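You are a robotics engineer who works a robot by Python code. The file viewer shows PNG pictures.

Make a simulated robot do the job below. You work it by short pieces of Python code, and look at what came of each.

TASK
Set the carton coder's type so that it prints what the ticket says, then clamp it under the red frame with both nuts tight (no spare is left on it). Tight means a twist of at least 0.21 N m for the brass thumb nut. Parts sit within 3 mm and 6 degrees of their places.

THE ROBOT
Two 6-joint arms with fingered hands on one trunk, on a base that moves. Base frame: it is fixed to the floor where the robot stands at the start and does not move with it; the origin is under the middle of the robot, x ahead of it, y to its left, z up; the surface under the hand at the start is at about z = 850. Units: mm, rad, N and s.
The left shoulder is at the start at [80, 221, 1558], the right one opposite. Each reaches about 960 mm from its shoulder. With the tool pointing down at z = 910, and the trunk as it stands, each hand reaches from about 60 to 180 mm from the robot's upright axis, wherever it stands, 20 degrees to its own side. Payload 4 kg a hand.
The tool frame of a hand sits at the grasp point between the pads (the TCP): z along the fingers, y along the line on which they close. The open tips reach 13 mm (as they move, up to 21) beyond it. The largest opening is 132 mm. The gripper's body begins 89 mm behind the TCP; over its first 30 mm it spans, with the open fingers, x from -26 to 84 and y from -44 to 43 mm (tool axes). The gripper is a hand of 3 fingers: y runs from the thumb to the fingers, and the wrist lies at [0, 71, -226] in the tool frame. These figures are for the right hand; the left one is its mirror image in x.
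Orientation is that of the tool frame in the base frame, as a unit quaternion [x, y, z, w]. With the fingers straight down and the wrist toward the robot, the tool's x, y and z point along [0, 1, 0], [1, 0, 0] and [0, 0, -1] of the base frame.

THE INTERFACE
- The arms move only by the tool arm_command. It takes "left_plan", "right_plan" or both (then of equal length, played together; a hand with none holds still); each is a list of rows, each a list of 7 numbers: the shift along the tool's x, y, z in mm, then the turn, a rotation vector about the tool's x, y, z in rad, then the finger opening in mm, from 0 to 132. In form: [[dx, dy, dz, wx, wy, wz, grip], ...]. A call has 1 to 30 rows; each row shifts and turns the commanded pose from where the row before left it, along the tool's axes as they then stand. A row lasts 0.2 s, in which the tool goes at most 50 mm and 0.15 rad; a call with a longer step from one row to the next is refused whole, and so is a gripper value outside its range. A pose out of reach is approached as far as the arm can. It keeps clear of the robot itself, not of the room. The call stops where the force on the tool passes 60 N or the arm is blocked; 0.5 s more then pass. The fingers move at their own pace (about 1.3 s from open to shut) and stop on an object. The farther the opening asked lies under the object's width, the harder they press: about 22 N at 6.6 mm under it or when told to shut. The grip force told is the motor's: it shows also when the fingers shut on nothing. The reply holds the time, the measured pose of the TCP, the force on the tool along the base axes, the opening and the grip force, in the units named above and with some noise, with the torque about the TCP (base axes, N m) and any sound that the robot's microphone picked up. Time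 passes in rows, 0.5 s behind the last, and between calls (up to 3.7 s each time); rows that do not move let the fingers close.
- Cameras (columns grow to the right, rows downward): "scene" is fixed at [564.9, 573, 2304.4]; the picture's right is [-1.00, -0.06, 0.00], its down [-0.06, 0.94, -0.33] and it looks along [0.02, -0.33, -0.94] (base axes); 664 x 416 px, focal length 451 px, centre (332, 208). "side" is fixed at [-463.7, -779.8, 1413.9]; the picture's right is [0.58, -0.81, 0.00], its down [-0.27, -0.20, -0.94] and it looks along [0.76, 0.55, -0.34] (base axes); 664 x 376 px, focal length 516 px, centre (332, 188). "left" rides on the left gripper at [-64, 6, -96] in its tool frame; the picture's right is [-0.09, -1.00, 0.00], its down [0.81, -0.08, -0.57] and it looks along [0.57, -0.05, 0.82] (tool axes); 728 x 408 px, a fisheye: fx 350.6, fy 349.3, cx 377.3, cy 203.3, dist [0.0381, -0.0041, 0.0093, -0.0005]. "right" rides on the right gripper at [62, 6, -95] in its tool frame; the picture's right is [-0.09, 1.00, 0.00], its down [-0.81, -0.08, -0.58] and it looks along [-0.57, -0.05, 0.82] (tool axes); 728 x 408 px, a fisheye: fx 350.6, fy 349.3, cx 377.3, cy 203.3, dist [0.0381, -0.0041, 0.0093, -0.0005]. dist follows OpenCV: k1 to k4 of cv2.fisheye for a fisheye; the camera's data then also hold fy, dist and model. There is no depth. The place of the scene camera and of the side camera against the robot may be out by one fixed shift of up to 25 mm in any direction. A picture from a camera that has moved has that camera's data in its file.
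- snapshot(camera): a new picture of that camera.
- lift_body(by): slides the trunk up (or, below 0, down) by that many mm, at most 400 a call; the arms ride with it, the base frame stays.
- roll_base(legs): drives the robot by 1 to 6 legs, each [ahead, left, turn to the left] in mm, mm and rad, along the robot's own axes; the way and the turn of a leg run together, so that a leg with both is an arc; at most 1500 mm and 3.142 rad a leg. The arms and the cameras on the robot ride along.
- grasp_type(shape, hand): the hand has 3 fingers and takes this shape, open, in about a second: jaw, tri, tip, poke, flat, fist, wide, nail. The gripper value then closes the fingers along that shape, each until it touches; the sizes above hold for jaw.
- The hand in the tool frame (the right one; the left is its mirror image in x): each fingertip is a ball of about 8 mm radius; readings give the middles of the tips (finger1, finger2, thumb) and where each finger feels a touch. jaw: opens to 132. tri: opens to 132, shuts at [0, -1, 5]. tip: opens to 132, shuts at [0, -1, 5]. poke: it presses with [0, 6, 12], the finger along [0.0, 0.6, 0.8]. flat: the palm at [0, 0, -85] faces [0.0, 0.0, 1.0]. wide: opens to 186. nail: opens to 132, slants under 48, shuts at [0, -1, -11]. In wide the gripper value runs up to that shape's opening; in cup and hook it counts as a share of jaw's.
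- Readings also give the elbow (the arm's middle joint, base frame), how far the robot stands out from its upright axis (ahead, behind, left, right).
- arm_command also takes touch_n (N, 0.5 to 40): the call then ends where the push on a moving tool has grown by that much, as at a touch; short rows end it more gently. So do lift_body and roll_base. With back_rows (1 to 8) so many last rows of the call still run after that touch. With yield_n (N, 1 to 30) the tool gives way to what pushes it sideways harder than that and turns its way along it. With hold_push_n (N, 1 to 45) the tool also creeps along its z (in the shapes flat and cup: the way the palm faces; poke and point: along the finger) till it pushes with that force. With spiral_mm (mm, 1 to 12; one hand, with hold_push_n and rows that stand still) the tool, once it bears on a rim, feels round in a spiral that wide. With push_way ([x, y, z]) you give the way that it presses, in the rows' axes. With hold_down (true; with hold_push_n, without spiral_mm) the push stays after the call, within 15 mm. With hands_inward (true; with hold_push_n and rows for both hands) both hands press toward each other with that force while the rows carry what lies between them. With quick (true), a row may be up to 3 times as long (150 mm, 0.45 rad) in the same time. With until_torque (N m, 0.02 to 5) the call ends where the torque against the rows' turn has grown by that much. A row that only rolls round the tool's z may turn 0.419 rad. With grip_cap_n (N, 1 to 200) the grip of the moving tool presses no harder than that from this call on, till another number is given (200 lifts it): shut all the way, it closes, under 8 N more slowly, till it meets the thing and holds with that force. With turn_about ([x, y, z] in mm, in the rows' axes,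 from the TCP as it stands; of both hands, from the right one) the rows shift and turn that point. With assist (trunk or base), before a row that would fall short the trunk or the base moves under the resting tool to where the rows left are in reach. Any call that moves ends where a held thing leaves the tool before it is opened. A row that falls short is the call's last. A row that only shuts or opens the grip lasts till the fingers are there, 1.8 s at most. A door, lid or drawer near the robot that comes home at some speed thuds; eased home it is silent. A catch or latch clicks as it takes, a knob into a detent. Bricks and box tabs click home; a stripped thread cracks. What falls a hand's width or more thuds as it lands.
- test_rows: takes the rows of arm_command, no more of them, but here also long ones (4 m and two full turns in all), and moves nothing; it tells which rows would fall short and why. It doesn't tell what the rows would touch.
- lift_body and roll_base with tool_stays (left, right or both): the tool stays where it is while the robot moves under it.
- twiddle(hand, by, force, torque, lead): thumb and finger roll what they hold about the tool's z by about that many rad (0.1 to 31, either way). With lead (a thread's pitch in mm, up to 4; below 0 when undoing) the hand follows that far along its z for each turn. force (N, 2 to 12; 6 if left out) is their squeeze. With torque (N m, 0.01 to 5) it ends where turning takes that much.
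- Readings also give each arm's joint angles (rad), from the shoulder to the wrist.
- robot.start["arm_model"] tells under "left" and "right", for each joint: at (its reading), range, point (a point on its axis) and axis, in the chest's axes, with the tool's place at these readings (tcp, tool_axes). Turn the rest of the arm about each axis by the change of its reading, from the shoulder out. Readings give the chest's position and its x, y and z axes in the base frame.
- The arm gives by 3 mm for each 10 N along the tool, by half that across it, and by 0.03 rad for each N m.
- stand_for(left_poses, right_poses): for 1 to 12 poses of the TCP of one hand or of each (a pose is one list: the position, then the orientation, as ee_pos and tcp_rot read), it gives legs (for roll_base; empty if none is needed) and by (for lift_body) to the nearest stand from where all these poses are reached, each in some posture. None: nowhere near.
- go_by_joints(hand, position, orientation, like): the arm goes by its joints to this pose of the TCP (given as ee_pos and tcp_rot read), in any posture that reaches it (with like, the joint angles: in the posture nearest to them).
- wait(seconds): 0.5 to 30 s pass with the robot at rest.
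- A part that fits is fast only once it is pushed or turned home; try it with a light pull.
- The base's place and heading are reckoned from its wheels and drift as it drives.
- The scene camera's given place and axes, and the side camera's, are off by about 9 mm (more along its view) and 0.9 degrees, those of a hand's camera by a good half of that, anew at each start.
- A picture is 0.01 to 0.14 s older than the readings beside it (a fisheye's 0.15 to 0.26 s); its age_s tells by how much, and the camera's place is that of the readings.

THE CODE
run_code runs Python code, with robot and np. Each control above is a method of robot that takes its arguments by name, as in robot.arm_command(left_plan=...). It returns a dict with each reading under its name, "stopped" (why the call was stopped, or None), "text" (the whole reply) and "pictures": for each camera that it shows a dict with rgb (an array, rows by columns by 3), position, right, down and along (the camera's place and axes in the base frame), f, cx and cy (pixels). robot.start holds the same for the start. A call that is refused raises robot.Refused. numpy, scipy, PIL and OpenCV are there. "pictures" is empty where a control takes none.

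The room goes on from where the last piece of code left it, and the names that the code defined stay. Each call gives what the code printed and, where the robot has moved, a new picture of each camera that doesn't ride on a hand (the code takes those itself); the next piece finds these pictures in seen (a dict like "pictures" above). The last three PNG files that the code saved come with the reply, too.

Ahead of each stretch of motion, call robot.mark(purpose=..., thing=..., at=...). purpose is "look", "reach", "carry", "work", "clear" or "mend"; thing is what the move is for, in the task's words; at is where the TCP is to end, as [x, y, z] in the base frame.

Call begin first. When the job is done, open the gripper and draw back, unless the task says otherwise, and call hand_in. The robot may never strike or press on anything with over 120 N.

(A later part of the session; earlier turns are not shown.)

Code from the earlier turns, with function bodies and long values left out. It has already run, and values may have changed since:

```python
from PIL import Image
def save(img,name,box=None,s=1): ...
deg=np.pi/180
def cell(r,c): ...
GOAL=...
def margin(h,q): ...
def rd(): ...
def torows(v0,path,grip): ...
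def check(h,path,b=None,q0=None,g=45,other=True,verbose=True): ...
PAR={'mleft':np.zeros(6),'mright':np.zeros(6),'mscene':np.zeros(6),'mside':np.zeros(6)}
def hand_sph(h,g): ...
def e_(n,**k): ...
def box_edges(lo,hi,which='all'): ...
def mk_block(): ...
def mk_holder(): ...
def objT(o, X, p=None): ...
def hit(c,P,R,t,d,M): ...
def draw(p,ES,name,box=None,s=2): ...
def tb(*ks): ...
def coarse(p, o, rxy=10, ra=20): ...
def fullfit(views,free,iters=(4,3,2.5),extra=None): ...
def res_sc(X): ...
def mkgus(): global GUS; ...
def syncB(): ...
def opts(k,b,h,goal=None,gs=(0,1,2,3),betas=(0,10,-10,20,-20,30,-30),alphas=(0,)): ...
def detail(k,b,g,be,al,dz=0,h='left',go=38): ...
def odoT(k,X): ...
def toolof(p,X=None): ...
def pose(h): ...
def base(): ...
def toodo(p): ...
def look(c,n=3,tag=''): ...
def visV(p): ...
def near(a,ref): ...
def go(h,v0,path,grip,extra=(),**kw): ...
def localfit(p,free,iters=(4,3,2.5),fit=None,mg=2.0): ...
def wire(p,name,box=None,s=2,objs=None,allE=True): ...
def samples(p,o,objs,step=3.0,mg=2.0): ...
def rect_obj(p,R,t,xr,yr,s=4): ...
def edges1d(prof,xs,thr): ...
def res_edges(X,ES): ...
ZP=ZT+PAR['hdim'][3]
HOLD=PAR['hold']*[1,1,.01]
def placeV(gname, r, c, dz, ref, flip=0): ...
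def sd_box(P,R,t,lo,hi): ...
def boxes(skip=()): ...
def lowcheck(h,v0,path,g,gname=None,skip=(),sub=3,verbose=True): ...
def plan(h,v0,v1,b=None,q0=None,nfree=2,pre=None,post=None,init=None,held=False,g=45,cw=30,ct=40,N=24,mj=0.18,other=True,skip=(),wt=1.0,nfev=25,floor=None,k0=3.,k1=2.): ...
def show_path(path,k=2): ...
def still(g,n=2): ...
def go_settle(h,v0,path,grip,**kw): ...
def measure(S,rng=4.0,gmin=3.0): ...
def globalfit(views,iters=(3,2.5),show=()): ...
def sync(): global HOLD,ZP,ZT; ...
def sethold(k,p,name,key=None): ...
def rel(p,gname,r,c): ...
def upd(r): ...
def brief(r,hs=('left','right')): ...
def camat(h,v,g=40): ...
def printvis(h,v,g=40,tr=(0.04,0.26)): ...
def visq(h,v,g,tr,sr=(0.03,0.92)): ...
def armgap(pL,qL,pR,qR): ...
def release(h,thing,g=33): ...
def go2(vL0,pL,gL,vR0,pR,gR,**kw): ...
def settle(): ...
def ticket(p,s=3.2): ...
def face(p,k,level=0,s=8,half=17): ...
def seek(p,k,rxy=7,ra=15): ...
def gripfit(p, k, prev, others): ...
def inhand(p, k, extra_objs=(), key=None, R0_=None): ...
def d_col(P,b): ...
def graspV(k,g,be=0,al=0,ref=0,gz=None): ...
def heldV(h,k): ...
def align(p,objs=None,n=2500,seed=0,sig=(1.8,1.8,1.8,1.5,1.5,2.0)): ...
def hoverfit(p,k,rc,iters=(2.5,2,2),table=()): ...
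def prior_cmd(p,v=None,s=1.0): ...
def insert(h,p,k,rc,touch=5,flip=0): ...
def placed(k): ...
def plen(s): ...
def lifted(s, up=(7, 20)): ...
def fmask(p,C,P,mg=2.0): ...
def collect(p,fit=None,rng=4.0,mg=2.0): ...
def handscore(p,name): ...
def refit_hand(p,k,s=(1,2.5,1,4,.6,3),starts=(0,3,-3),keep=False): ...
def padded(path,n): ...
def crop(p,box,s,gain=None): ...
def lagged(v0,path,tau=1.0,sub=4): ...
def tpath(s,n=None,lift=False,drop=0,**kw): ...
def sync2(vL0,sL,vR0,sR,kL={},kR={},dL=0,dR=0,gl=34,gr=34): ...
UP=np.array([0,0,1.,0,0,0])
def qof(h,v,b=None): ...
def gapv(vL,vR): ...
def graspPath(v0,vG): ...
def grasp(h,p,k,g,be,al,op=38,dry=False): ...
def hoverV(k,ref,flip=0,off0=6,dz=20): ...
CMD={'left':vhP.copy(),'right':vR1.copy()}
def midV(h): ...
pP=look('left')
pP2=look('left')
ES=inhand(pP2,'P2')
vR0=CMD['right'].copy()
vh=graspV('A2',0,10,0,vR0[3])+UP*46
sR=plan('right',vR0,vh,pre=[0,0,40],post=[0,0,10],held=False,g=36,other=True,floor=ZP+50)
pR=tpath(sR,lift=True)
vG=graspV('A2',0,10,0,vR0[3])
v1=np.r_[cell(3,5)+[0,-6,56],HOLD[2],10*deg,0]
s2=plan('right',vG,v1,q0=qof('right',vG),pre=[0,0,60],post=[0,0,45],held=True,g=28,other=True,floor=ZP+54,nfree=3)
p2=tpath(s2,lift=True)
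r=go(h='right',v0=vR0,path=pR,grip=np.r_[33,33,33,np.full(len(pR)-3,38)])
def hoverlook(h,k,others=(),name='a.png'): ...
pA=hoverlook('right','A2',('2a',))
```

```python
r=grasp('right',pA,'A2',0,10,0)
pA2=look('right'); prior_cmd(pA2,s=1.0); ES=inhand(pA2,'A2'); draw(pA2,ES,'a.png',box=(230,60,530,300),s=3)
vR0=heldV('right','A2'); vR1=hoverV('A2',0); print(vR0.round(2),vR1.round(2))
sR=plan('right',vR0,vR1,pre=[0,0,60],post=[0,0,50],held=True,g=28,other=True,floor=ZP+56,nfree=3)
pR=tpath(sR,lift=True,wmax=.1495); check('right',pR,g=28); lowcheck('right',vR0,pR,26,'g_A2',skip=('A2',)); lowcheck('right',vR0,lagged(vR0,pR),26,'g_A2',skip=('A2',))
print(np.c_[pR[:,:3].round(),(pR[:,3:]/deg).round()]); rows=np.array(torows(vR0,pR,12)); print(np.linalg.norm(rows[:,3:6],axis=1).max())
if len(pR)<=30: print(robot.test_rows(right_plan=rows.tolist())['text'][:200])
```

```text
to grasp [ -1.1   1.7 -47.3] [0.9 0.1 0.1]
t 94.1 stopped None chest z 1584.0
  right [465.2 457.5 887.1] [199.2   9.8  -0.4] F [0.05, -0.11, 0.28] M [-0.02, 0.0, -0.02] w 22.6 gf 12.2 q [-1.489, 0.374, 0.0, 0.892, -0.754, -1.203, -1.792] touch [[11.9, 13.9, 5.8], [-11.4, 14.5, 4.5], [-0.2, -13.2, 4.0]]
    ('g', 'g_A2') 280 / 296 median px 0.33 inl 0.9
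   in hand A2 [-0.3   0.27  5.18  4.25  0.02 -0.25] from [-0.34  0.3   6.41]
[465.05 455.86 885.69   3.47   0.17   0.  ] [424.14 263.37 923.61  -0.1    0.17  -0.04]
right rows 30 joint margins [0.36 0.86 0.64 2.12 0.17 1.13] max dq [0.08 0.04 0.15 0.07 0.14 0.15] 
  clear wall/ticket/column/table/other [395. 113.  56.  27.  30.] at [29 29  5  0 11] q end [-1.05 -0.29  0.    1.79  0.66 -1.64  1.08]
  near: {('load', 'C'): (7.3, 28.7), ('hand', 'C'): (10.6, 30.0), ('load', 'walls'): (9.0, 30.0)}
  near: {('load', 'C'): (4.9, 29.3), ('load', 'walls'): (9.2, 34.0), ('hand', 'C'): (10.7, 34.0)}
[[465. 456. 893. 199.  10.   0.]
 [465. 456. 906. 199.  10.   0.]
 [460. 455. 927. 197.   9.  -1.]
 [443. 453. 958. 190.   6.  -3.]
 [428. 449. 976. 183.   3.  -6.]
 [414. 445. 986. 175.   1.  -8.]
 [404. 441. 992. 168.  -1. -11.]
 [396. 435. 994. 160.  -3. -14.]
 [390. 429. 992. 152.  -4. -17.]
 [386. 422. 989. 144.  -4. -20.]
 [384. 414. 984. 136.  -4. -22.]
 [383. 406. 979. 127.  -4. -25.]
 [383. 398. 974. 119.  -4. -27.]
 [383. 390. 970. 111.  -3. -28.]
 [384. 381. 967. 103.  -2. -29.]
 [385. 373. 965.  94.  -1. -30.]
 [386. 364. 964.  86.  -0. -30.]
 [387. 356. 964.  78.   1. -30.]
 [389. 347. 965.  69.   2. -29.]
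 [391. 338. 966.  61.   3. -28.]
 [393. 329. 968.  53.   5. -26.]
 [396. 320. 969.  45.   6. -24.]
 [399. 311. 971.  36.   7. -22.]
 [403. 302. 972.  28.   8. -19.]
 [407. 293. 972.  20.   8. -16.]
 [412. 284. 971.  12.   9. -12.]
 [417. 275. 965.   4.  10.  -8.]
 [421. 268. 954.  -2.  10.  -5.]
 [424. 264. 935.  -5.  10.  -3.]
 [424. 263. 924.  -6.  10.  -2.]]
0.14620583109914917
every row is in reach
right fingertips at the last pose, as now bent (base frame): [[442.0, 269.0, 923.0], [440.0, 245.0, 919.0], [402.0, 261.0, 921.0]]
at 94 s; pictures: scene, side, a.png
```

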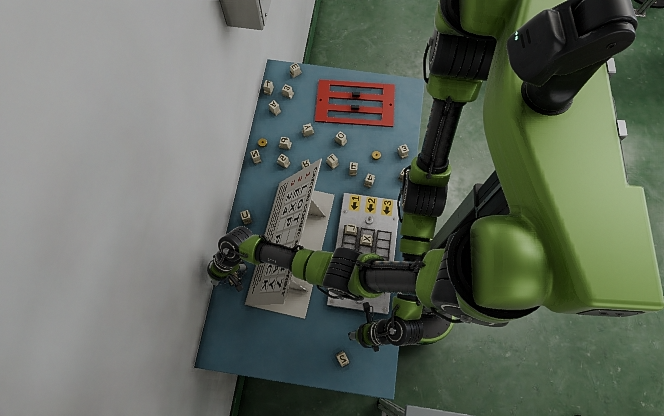

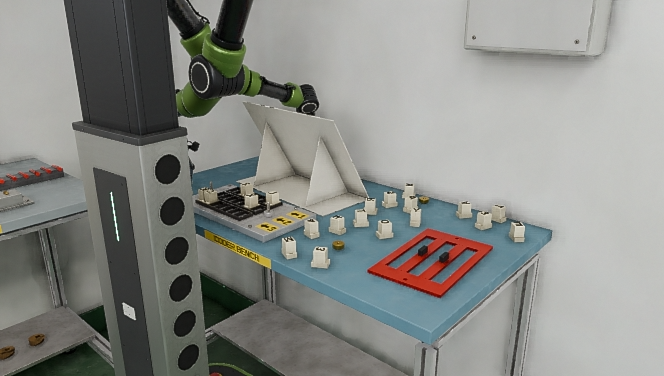

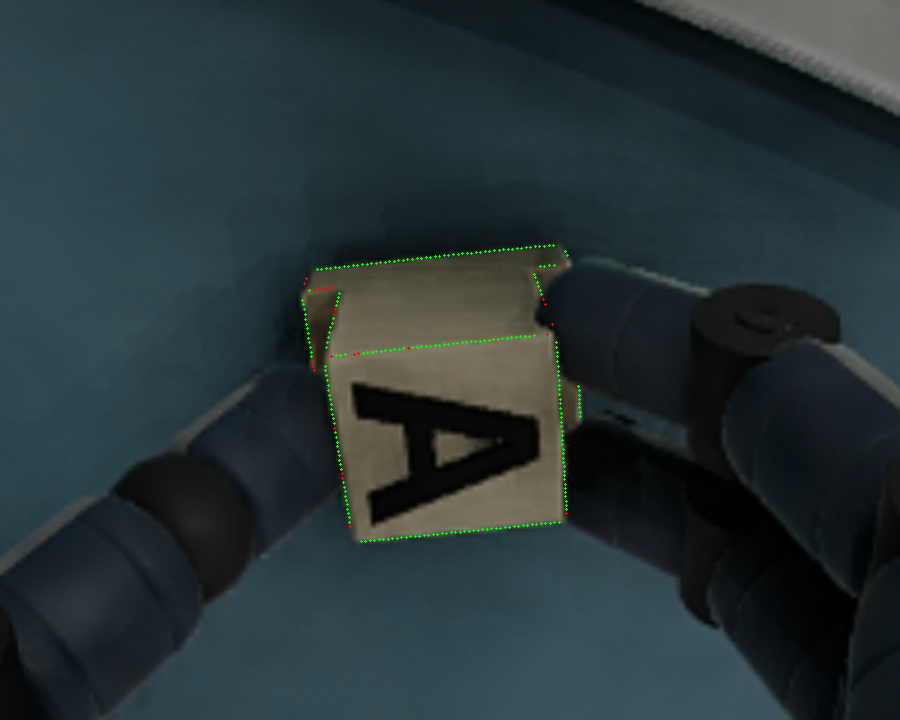

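```python
pR=pR.copy(); n=len(pR); pR[:,1]-=np.interp(np.arange(n),[18,26,27,29],[0,7,7,2]); pR[:,2]+=np.interp(np.arange(n),[22,27,28,29],[0,4,4,0]); vR1=pR[-1].copy()
lowcheck('right',vR0,lagged(vR0,pR),26,'g_A2',skip=('A2',))
robot.mark(purpose='carry',thing='type block A',at=toodo(vR1))
r=go('right',vR0,pR,12); brief(r,['right']); settle(); CMD['right']=vR1.copy()
def holelook(h,k,name='a.png',flip=0):
    p=look(h); prior_cmd(p,midV(h),s=1.6); ES=hoverfit(p,k,GOAL[k]); draw(p,ES,name,s=2); return p
pA3=holelook('right','A2')
```

```text
near: {('load', 'C'): (10.3, 29.7), ('load', 'walls'): (9.2, 34.0), ('hand', 'C'): (11.9, 34.0)}
t 100.7 stopped None chest z 1584.1
  right [424.4 259.9 925.6] [-5.4 10.4 -2.5] F [0.4, 0.2, -0.2] M [0.0, 0.01, -0.04] w 22.6 gf 12.4 q [-1.038, -0.291, 0.0, 1.784, 0.66, -1.641, 1.065] touch [[11.4, 13.7, 4.9], [-12.1, 13.6, 5.2], [0.2, -12.7, 3.8]]
    right reading - commanded [-1.  -1.1 -0.4] [ 0.2  0.4 -0.1]
   align (array([-0.7, -0.5, -2.2, -0.7,  0.4, -0.8]), 14.5)
   ['hold 288/450 0.38', 'b_K 91/92 0.30', 'b_C 125/149 0.33', 'b_X 29/31 0.38', 'b_2b 97/104 0.30', 'g_A2 284/293 0.42']
   view [-1.  -0.9 -2.2 -1.3 -0.6 -0.1] hand [-0.24 -0.05  5.48  2.28  0.09 -0.89] block vs pocket (array([-0.44, -9.09, 17.72]), array([ 0.29, -1.48,  0.33]))
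at 101 s; pictures: scene, side, a.png
```

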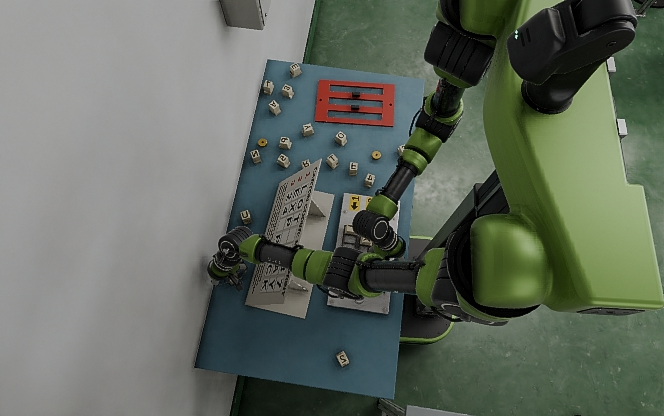

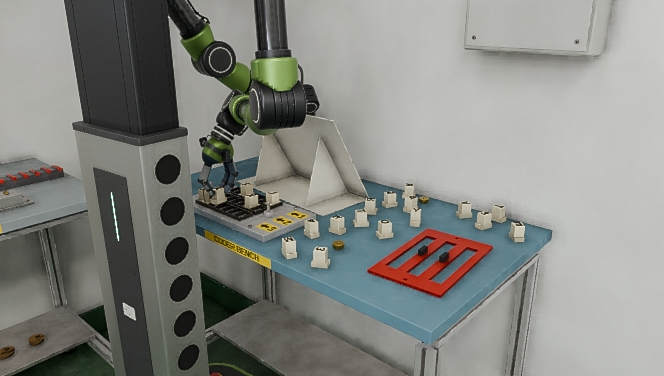

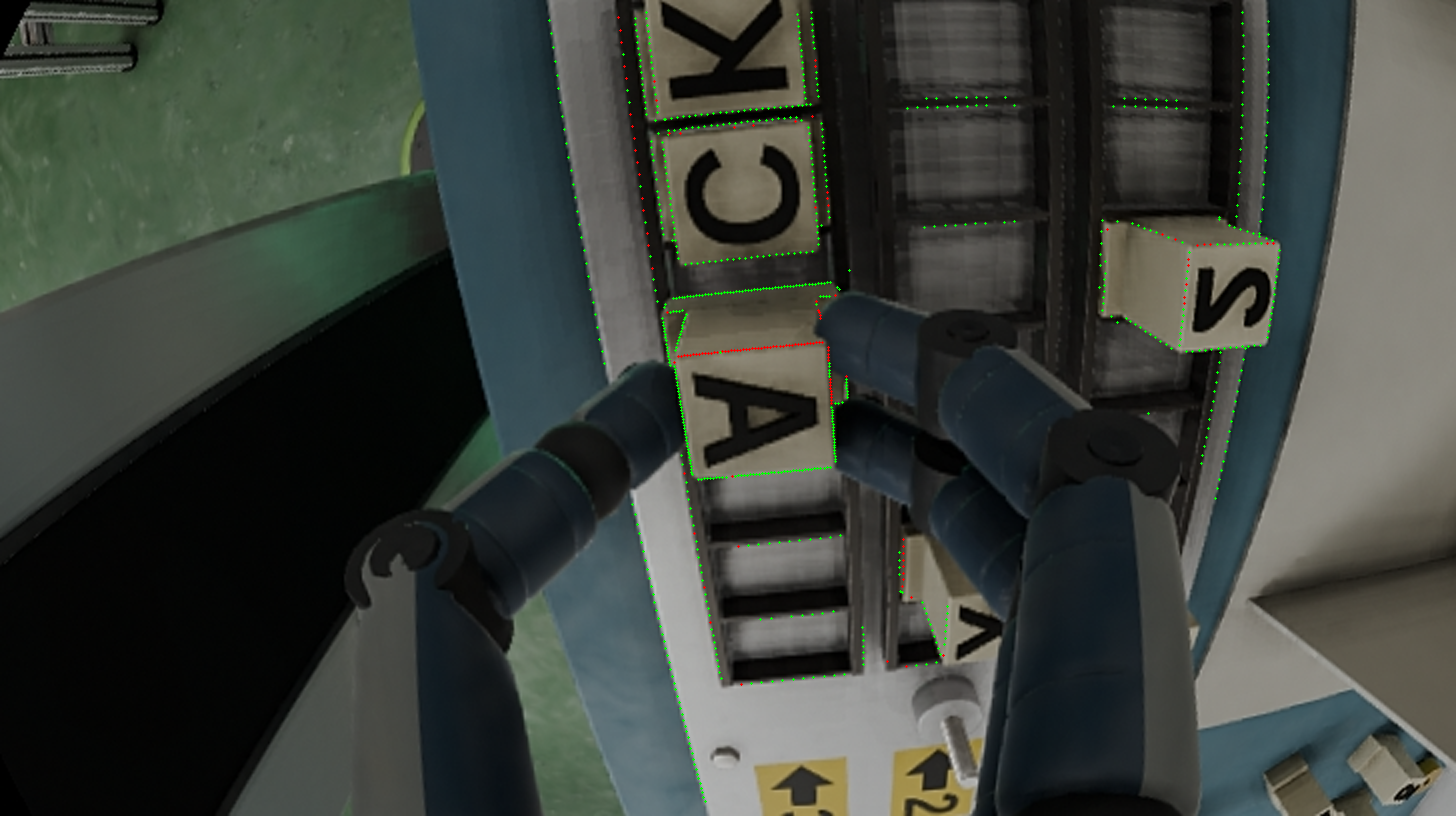

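```python
pA4=insert('right',pA3,'A2',(3,5)); save(crop(pA4,(200,0,600,300),3),'b.png')
```

```text
correction [ 2.23  9.1  -3.7 ] [-0.6  -0.3   1.51]
t 103.2 stopped None chest z 1584.2
  right [426.8 269.3 906.2] [-6.1  9.8 -0.9] F [-0.2, -1.3, 3.2] M [0.01, 0.0, -0.02] w 23.4 gf 11.6 q [-1.035, -0.246, 0.0, 1.689, 0.677, -1.616, 1.049] touch [[11.6, 12.6, 5.1], [-12.5, 12.5, 5.0], [0.5, -14.4, 3.9]]
   after: z reading over seat 2.3 block vs pocket (array([0.21, 0.27, 1.26]), array([-0.41,  0.03, -0.13])) px 0.52
at 103 s; pictures: scene, side, b.png
```

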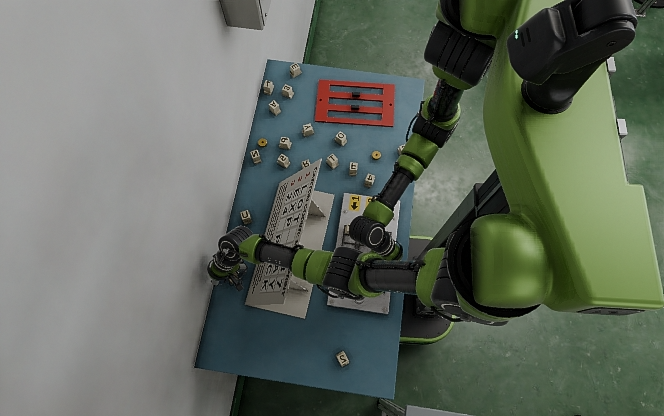

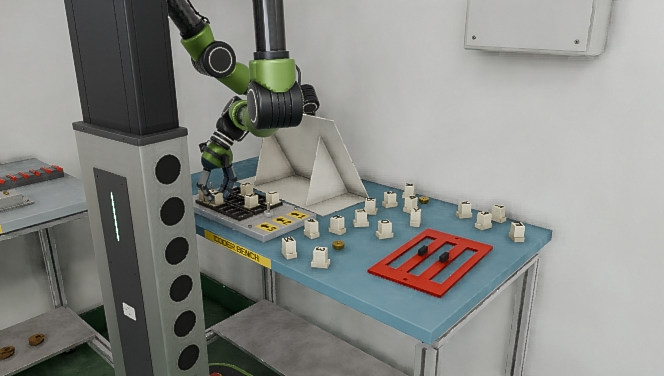

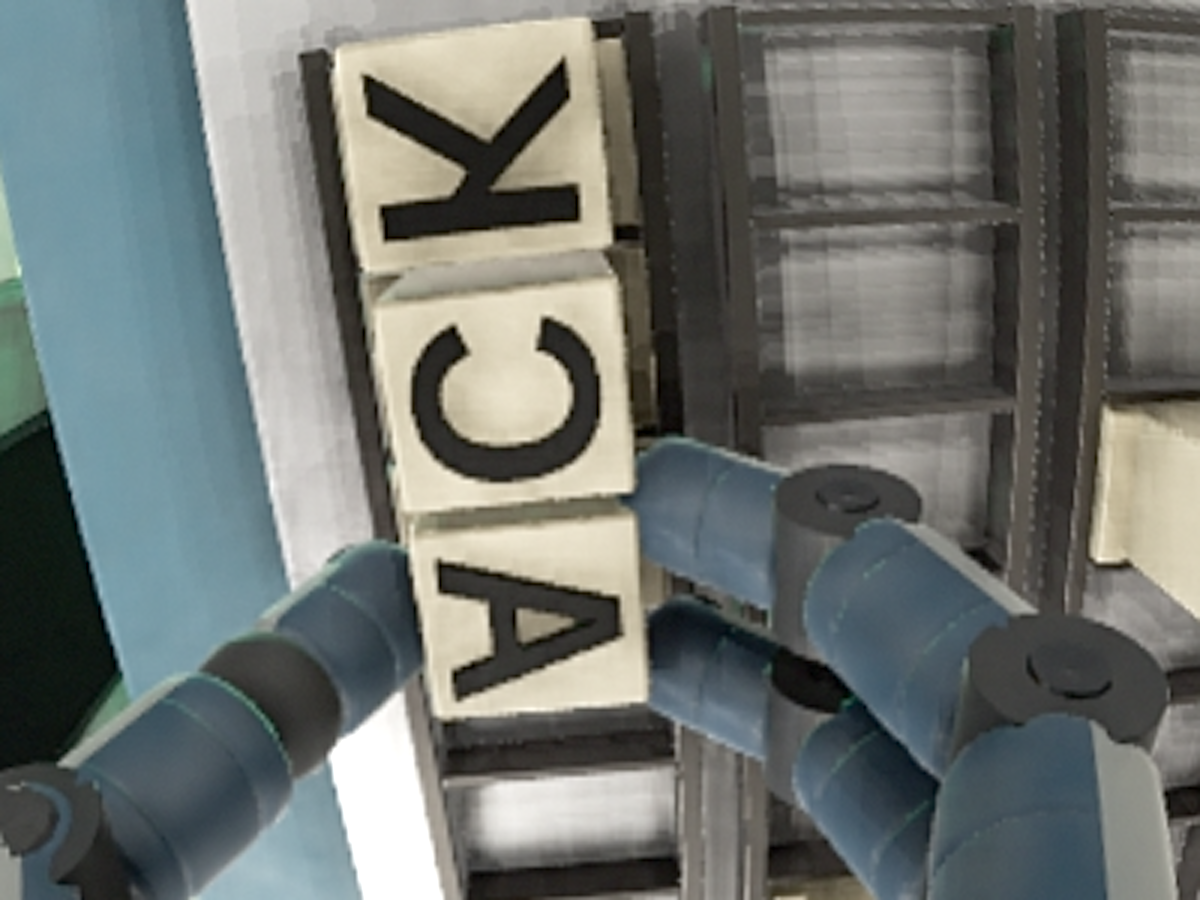

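```python
placed('A2')
vR0=CMD['right'].copy(); vR0[2]-=0.5
for g,be,al in [(2,5,0),(2,0,0),(2,10,0),(2,5,-6),(2,5,6),(2,-5,0)]:
    v=graspV('4',g,be,al,vR0[3]); q=qof('right',v); q2=qof('right',v+UP*46); vp=np.r_[cell(3,2)+[0,0,38],HOLD[2]+g*np.pi/2,be*deg,al*deg]; q3=qof('right',vp)
    print(g,be,al,(v[3]/deg).round(),[None if x is None else margin('right',x).round(2) for x in (q,q2,q3)])
vL0=heldV('left','P2'); vL1=hoverV('P2',-np.pi); print(vL0.round(2),vL1.round(2))
init=[[870,400,1010,-2.5,0,0],[800,500,1010,-2.65,0,0],[640,490,990,-2.85,0,0],[480,330,985,-3.1,0,0]]
sL=plan('left',vL0,vL1,pre=[-3,0,60],post=[0,-4,60],init=init,held=True,g=28,other=False,floor=ZP+58,cw=24,ct=35)
vh=graspV('4',2,5,0,vR0[3])+UP*46
sR=plan('right',vR0,vh,pre=[0,0,40],post=[0,0,10],held=False,g=36,other=False,floor=ZP+50)
pL,pR=sync2(vL0,sL,vR0,sR,kL=dict(lift=True),kR=dict(lift=True),gl=28,gr=36)
lowcheck('right',vR0,pR,33); lowcheck('left',vL0,pL,26,'g_P2',skip=('P2',)); lowcheck('left',vL0,lagged(vL0,pL),26,'g_P2',skip=('P2',))
check('left',lagged(vL0,pL),g=28,other=False)
print(np.c_[pL[:,:3].round(),(pL[:,3:]/deg).round(),pR[:,:3].round(),(pR[:,3:]/deg).round()])
```

```text
2 5 0 75.0 [array([1.6 , 0.62, 0.73, 2.3 , 0.27, 1.95]), array([1.6 , 0.58, 0.57, 2.29, 0.17, 1.88]), array([0.3 , 0.77, 0.76, 2.18, 0.43, 1.53])]
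2 0 0 75.0 [array([1.54, 0.58, 0.7 , 2.29, 0.31, 2.06]), array([1.54, 0.54, 0.54, 2.28, 0.21, 2.  ]), array([0.3 , 0.72, 0.72, 2.17, 0.5 , 1.61])]
2 10 0 75.0 [array([1.66, 0.67, 0.76, 2.31, 0.23, 1.85]), array([1.66, 0.63, 0.6 , 2.29, 0.12, 1.78]), array([0.31, 0.82, 0.8 , 2.18, 0.36, 1.47])]
2 5 -6 75.0 [array([1.74, 0.59, 0.7 , 2.35, 0.39, 1.84]), array([1.74, 0.55, 0.54, 2.34, 0.28, 1.78]), array([0.41, 0.76, 0.74, 2.27, 0.49, 1.44])]
2 5 6 75.0 [array([1.49, 0.66, 0.78, 2.27, 0.16, 2.03]), array([1.49, 0.62, 0.62, 2.24, 0.06, 1.96]), array([0.2 , 0.78, 0.79, 2.09, 0.37, 1.62])]
2 -5 0 75.0 [array([1.45, 0.54, 0.69, 2.28, 0.33, 2.2 ]), array([1.45, 0.49, 0.53, 2.27, 0.24, 2.13]), array([0.29, 0.67, 0.7 , 2.15, 0.58, 1.68])]
[884.54 318.55 889.04  -2.46  -0.02   0.  ] [422.12 235.82 926.98  -3.24  -0.02  -0.02]
left rows 21 joint margins [0.34 0.45 0.33 2.15 0.56 0.18] max dq [0.33 0.12 0.23 0.14 0.16 0.26] 
  clear wall/ticket/column/table/other [ 11.  16.  45.  32. 999.] at [ 0  0 11  0  0] q end [-1.53 -0.51  0.    1.95 -0.68 -1.4  -1.61]
right rows 21 joint margins [0.81 0.41 0.45 2.18 0.16 1.88] max dq [0.14 0.06 0.08 0.11 0.05 0.23] 
  clear wall/ticket/column/table/other [361.  77.  99.  45. 999.] at [20 20 17  0  0] q end [-0.26 -0.57  0.    2.   -0.58 -1.84 -1.12]
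n 21 gap 53.0
every row is in reach
left 
  near: {('hand', 'C'): (4.0, 1.0), ('hand', 'A2'): (3.0, 1.3), ('hand', 'walls'): (9.4, 0.0)}
  near: {('load', 'A2'): (7.3, 19.7), ('hand', 'A2'): (11.2, 21.0), ('load', 'walls'): (9.0, 21.0)}
  near: {('load', 'A2'): (2.3, 20.7), ('load', 'walls'): (9.2, 25.0), ('hand', 'A2'): (11.4, 25.0)}
left rows 25 joint margins [0.34 0.46 0.33 2.15 0.59 0.19] max dq [0.33 0.12 0.18 0.14 0.15 0.26] 
  clear wall/ticket/column/table/other [ 11.  15.  47.  28. 999.] at [ 0  0 11  0  0] q end [-1.53 -0.51  0.    1.95 -0.68 -1.4  -1.61]
[[ 885.  319.  896. -141.   -1.    0.  425.  269.  910.   -6.   10.   -1.]
 [ 885.  319.  909. -141.   -1.    0.  425.  269.  923.   -6.   10.   -1.]
 [ 881.  323.  930. -141.   -1.   -0.  423.  260.  933.   -4.   10.   -2.]
 [ 868.  347.  964. -141.   -0.   -0.  418.  236.  944.    1.    9.   -5.]
 [ 852.  382.  985. -142.    1.   -1.  414.  212.  949.    6.    9.   -7.]
 [ 836.  420.  999. -144.    2.   -2.  411.  188.  951.   11.    8.   -9.]
 [ 816.  457. 1011. -146.    2.   -2.  409.  165.  951.   16.    7.  -11.]
 [ 785.  487. 1020. -149.    3.   -3.  408.  142.  950.   21.    7.  -12.]
 [ 743.  496. 1024. -151.    4.   -2.  408.  120.  948.   26.    6.  -14.]
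 [ 700.  489. 1024. -153.    4.   -2.  409.   98.  945.   31.    5.  -15.]
 [ 659.  474. 1021. -156.    4.   -2.  411.   77.  943.   36.    5.  -15.]
 [ 621.  452. 1015. -159.    4.   -2.  414.   57.  940.   41.    4.  -15.]
 [ 587.  425. 1007. -163.    4.   -2.  418.   38.  938.   47.    4.  -15.]
 [ 557.  395.  999. -168.    3.   -1.  423.   21.  937.   52.    4.  -14.]
 [ 529.  362.  992. -172.    2.   -1.  430.    6.  936.   56.    3.  -12.]
 [ 501.  328.  987. -176.    1.   -1.  437.   -7.  936.   61.    4.  -10.]
 [ 473.  294.  984. -180.    1.   -1.  445.  -18.  937.   65.    4.   -8.]
 [ 446.  261.  976. -183.   -0.   -1.  454.  -27.  938.   69.    4.   -5.]
 [ 428.  241.  958. -185.   -1.   -1.  461.  -33.  938.   72.    5.   -2.]
 [ 423.  236.  938. -186.   -1.   -1.  465.  -36.  937.   74.    5.   -1.]
 [ 422.  236.  927. -186.   -1.   -1.  467.  -37.  934.   75.    5.    0.]]
at 103 s; pictures: scene, side
```

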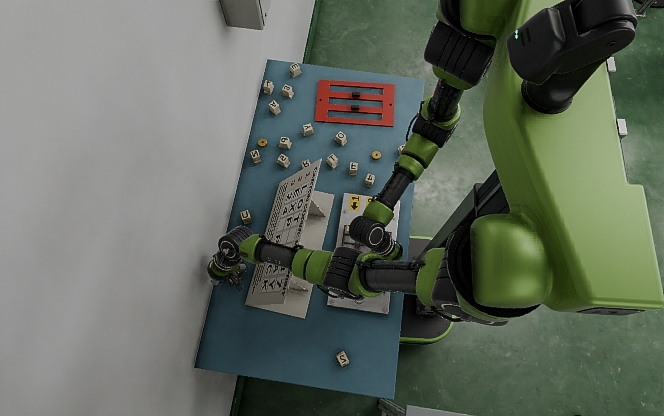

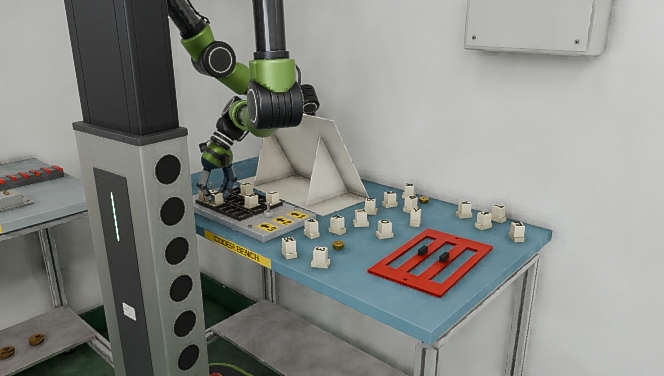

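```python
sL=plan('left',vL0,vL1+UP*26,pre=[-3,0,60],post=[0,0,28],init=init,held=True,g=28,other=False,floor=ZP+58,cw=24,ct=35)
G4=(2,0,-4); vh=graspV('4',*G4,vR0[3])+UP*46
sR=plan('right',vR0,vh,pre=[0,0,45],post=[0,0,15],held=False,g=36,other=False,floor=ZP+52)
pL,pR=sync2(vL0,sL,vR0,sR,kL=dict(lift=True,drop=26),kR=dict(lift=True),gl=28,gr=36)
lowcheck('right',vR0,pR,33); lowcheck('right',vR0,lagged(vR0,pR),38); lowcheck('left',vL0,pL,26,'g_P2',skip=('P2',)); lowcheck('left',vL0,lagged(vL0,pL),26,'g_P2',skip=('P2',))
check('left',lagged(vL0,pL),g=28,other=False)
print(np.c_[pL[:,:3].round(),(pL[:,3:]/deg).round(),pR[:,:3].round(),(pR[:,3:]/deg).round()][-9:])
```

```text
left rows 24 joint margins [0.34 0.45 0.32 2.15 0.54 0.18] max dq [0.33 0.12 0.23 0.14 0.15 0.26] 
  clear wall/ticket/column/table/other [ 11.  16.  45.  32. 999.] at [ 0  0 11  0  0] q end [-1.53 -0.51  0.    1.95 -0.68 -1.4  -1.61]
right rows 24 joint margins [0.82 0.43 0.46 2.18 0.18 1.92] max dq [0.1  0.05 0.07 0.08 0.05 0.17] 
  clear wall/ticket/column/table/other [383. 101. 102.  45. 999.] at [23 23 23  0  0] q end [-0.23 -0.64  0.    2.04 -0.55 -1.71 -1.07]
n 24 gap 51.0
every row is in reach
left 
  near: {('hand', 'C'): (4.0, 1.0), ('hand', 'A2'): (3.0, 1.3), ('hand', 'walls'): (9.4, 0.0)}
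  near: {('hand', 'C'): (6.4, 1.3), ('hand', 'A2'): (5.5, 2.0), ('hand', 'walls'): (9.5, 0.0)}
  near: {('load', 'A2'): (9.1, 24.0), ('load', 'walls'): (9.0, 24.0), ('hand', 'A2'): (11.2, 24.0)}
  near: {('load', 'A2'): (6.9, 21.7), ('load', 'walls'): (9.1, 28.0), ('hand', 'A2'): (11.3, 27.7)}
left rows 28 joint margins [0.34 0.45 0.32 2.15 0.56 0.19] max dq [0.33 0.12 0.18 0.14 0.15 0.26] 
  clear wall/ticket/column/table/other [ 11.  15.  47.  28. 999.] at [ 0  0 11  0  0] q end [-1.53 -0.51  0.    1.95 -0.68 -1.4  -1.61]
[[ 499.  327.  990. -177.    1.   -1.  428.   36.  939.   50.    2.  -14.]
 [ 471.  294.  985. -180.    1.   -1.  433.   23.  939.   54.    2.  -13.]
 [ 443.  261.  978. -184.   -0.   -1.  438.   11.  940.   58.    1.  -12.]
 [ 426.  240.  966. -185.   -1.   -1.  444.   -1.  941.   62.    1.  -10.]
 [ 422.  236.  953. -186.   -1.   -1.  451.  -12.  942.   66.    1.   -9.]
 [ 422.  236.  946. -186.   -1.   -1.  457.  -23.  942.   70.    0.   -7.]
 [ 422.  236.  937. -186.   -1.   -1.  462.  -31.  941.   72.    0.   -5.]
 [ 422.  236.  930. -186.   -1.   -1.  465.  -36.  938.   74.    0.   -4.]
 [ 422.  236.  927. -186.   -1.   -1.  467.  -38.  934.   75.    0.   -4.]]
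at 103 s; pictures: scene, side
```

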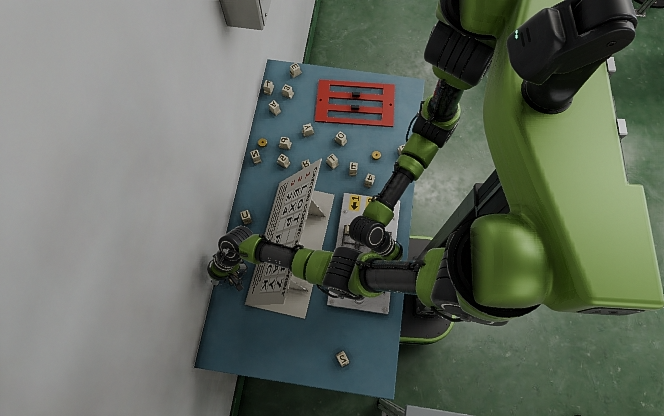

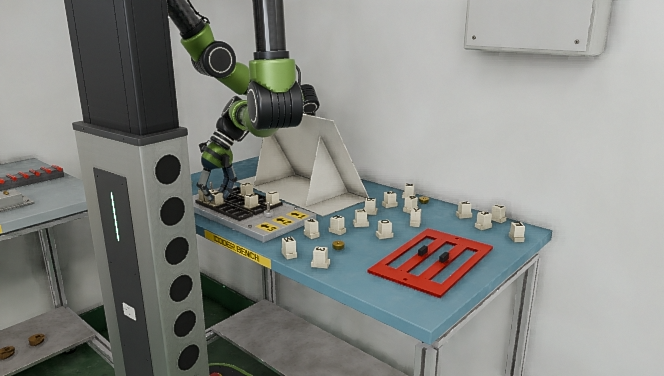

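```python
r=release('right','type block A')
robot.mark(purpose='carry',thing='type block P',at=toodo(vL1))
r=go2(vL0,pL,12,vR0,pR,np.r_[33,33,33,np.full(len(pR)-3,38)]); brief(r,['left','right']); settle()
CMD={'left':vL1.copy(),'right':vh.copy()}
pP3=holelook('left','P2','a.png')
p4=hoverlook('right','4',(),'b.png')
grasp('right',p4,'4',*G4,dry=True)
```

```text
t 110.1 stopped None chest z 1584.2
  left [420.2 234.9 927.8] [-185.6   -0.7   -0.9] F [-1.2, 0.2, -0.7] M [-0.08, 0.03, -0.02] w 22.7 gf 11.7 q [-1.52, -0.501, 0.0, 1.939, -0.691, -1.388, -1.606] touch [[-12.0, 12.9, 5.1], [11.5, 12.9, 4.9], [0.3, -14.3, 4.3]]
  right [466.2 -35.5 936. ] [75.1  0.3 -4.1] F [0.4, -0.5, 0.9] M [-0.05, 0.02, 0.0] w 38.5 gf 0.0 q [-0.23, -0.625, 0.0, 2.037, -0.55, -1.719, -1.082] touch None
    left reading - commanded [-1.7 -1.   0.6] [0.  0.2 0. ]
   align (array([-0.2,  0.1, -1.3, -0.2, -0.1, -0.5]), 15.5)
   ['hold 258/457 0.38', 'b_C 40/43 0.45', 'b_X 25/32 0.47', 'b_2b 89/119 0.34', 'b_A2 125/140 0.55', 'g_P2 271/330 0.35']
   view [-0.5  0.  -1.4 -0.2 -1.5  0.4] hand [-0.4  -0.79  8.31  1.08 -0.43 -0.3 ] block vs pocket (array([-1.64, -7.21, 17.62]), array([-0.06,  0.  ,  0.03]))
    right reading - commanded [-0.5  2.1  2.3] [-0.   0.3 -0.1]
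   4 score 0.72 shift [-2.   1.8 -8.7]
    ('b', 'b_4', 0) 120 / 120 median px 0.27 inl 0.96
   4 [ 464.9  -35.2 -192.9] view [-1.4  0.9 -0.1 -0.7  0.2 -0.1]
   to grasp [ -1.5  -0.2 -47.7] [-5.5 -0.4  0. ]
right rows 5 joint margins [1.64 0.53 0.54 2.32 0.28 1.96] max dq [0.01 0.01 0.06 0.01 0.03 0.05] 
  clear wall/ticket/column/table/other [380.  85.  96.  23. 125.] at [4 4 4 4 4] q end [-0.22 -0.59  0.    1.88 -0.52 -1.66 -0.95]
  near: {('hand', '4'): (5.2, 3.7)}
at 111 s; pictures: scene, side, a.png, b.png
```

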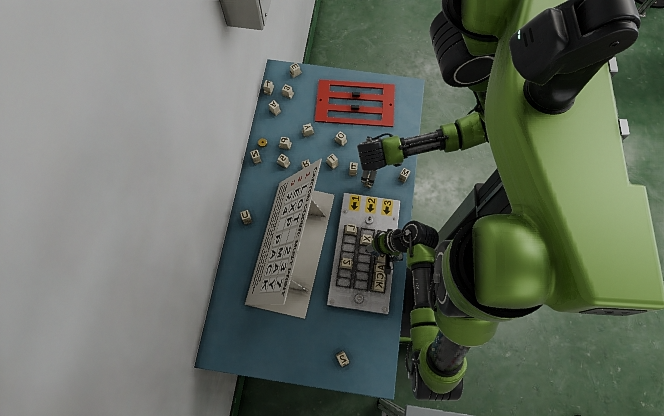

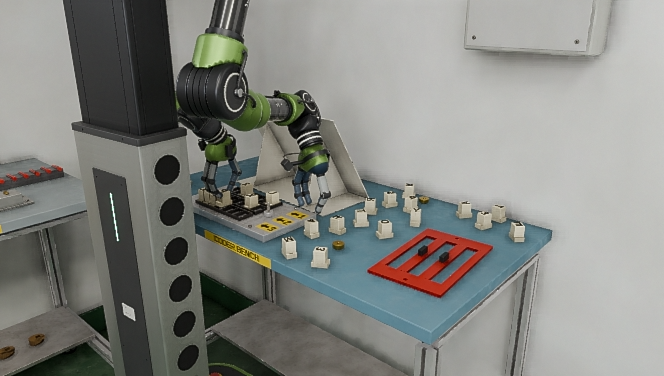

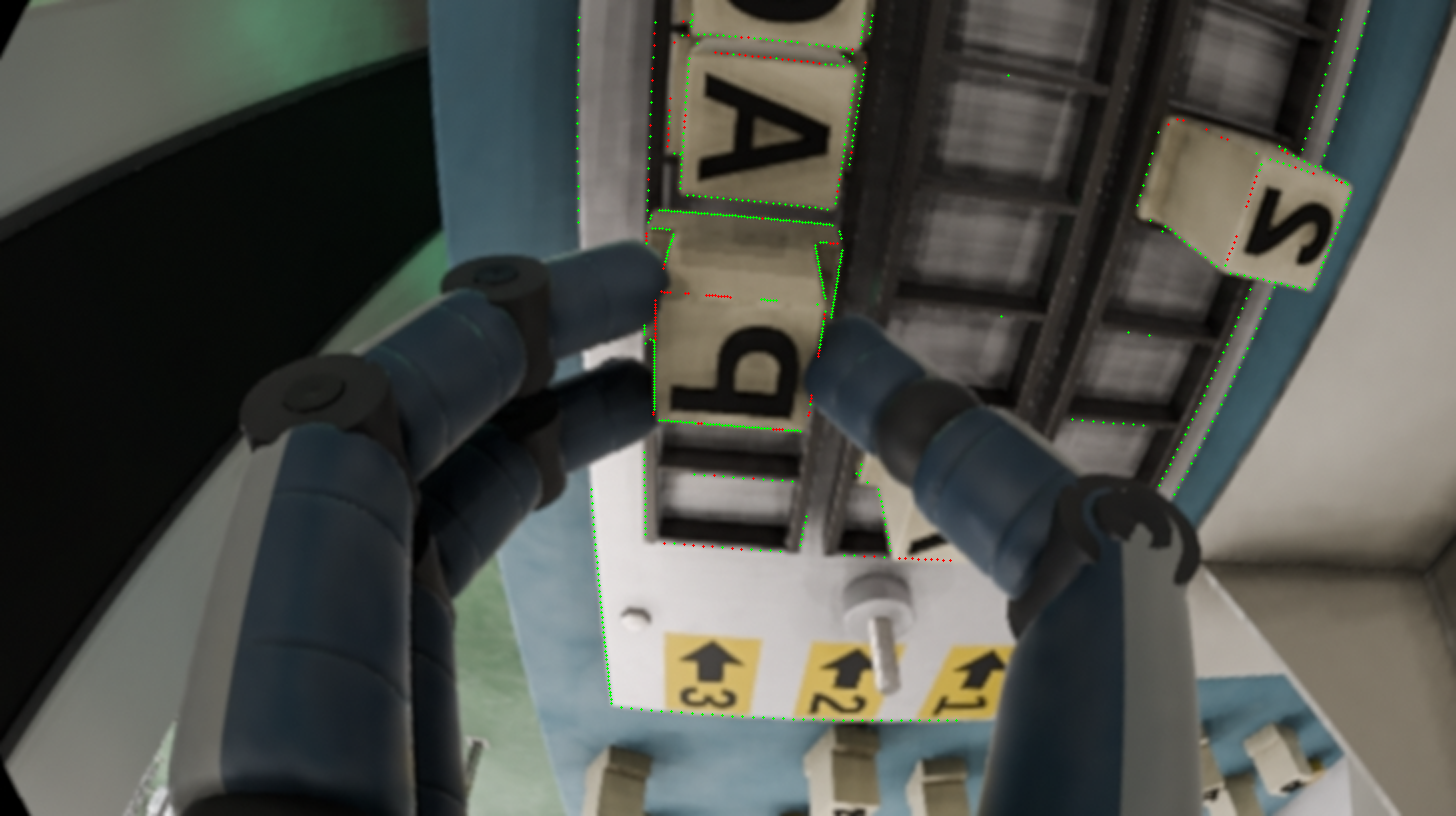

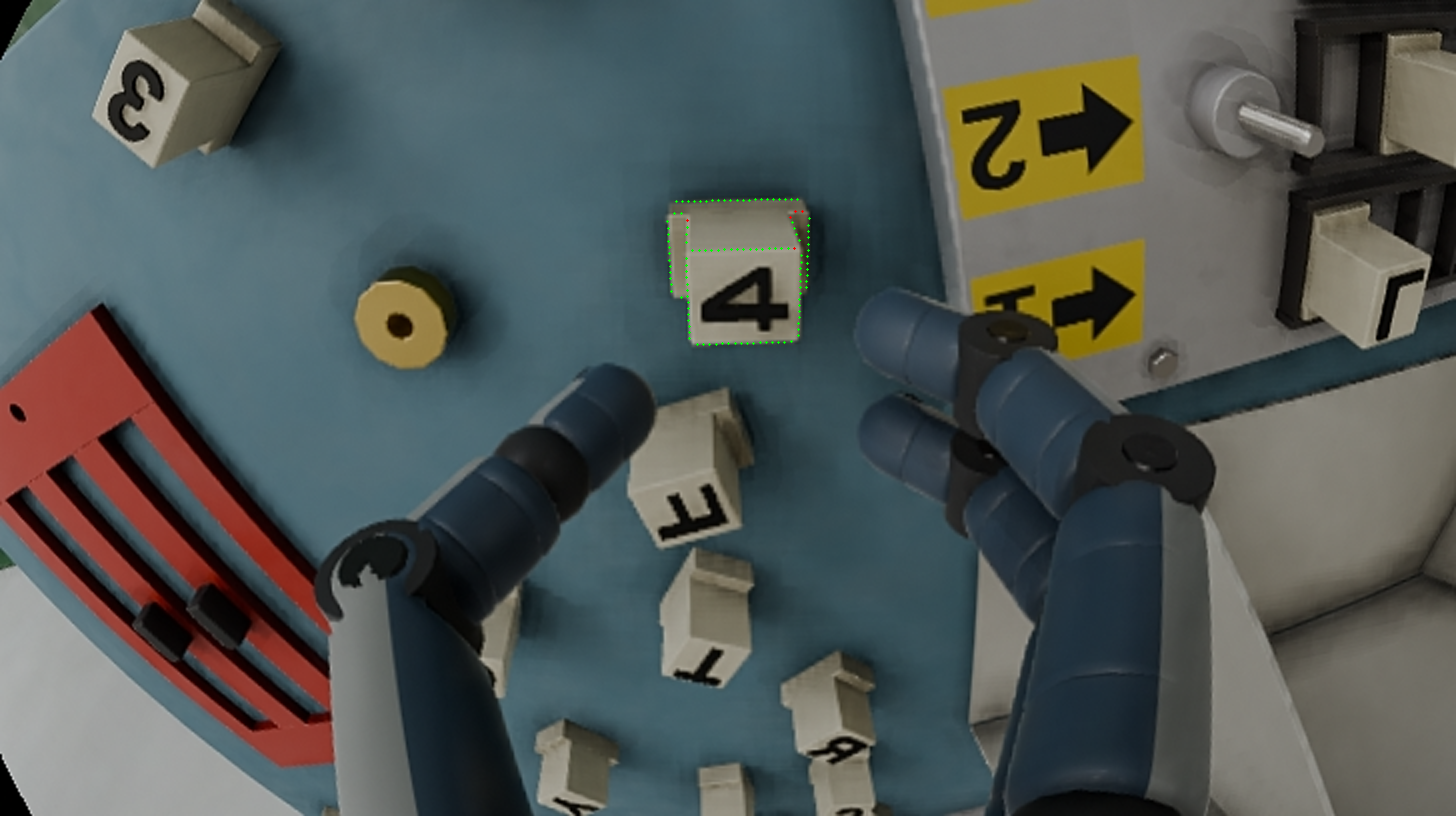

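```python
pP4=insert('left',pP3,'P2',(3,4)); save(crop(pP4,(200,0,600,300),3),'b.png')
r=grasp('right',p4,'4',*G4)
def handlook(h,k,name='a.png'):
    p=look(h); prior_cmd(p,s=1.0); ES=inhand(p,k); draw(p,ES,name,box=(230,60,530,300),s=3); return p
p42=handlook('right','4')
for k in ['3','F','T','R']: seek(p4,k)
Image.fromarray(np.hstack([face(p4,k,s=12) for k in ['3','4','F','T']])).save('c.png')
```

```text
correction [ 2.31  6.98 -3.62] [-0.03 -0.06  0.  ]
t 112.5 stopped None chest z 1584.5
  left [424.3 242.1 909.9] [-185.6   -0.7   -0.9] F [-1.4, 1.5, 3.8] M [0.01, 0.02, -0.04] w 22.8 gf 12.2 q [-1.499, -0.504, 0.0, 1.888, -0.696, -1.332, -1.588] touch [[-12.3, 14.2, 4.9], [10.7, 13.9, 4.9], [-0.3, -12.0, 4.4]]
   after: z reading over seat 3.1 block vs pocket (array([0.74, 0.18, 1.07]), array([-0.09,  0.08,  0.04])) px 0.47
   to grasp [ -1.5  -0.2 -47.7] [-5.5 -0.4  0. ]
t 115.8 stopped None chest z 1584.4
  right [468.1 -35.9 887.4] [69.2  0.  -4. ] F [0.14, 0.05, 0.21] M [0.02, -0.04, -0.02] w 25.0 gf 12.2 q [-0.211, -0.571, 0.0, 1.866, -0.518, -1.656, -0.951] touch [[10.5, 14.5, 4.1], [-11.2, 13.4, 4.0], [-0.1, -13.2, 4.2]]
    ('g', 'g_4') 295 / 307 median px 0.28 inl 0.92
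   in hand 4 [ 1.31 -0.66  6.88  1.17  0.19 -0.96] from [-0.    0.11  7.16]
   3 score 0.7 shift [-0.8 -0.8  0. ]
   F score 0.72 shift [-0.8 -0.8  0. ]
   T score 0.68 shift [-2.  -0.8  0. ]
   R score 0.49 shift [-7.  -4.5  0. ]
at 116 s; pictures: scene, side, b.png, a.png, c.png
```

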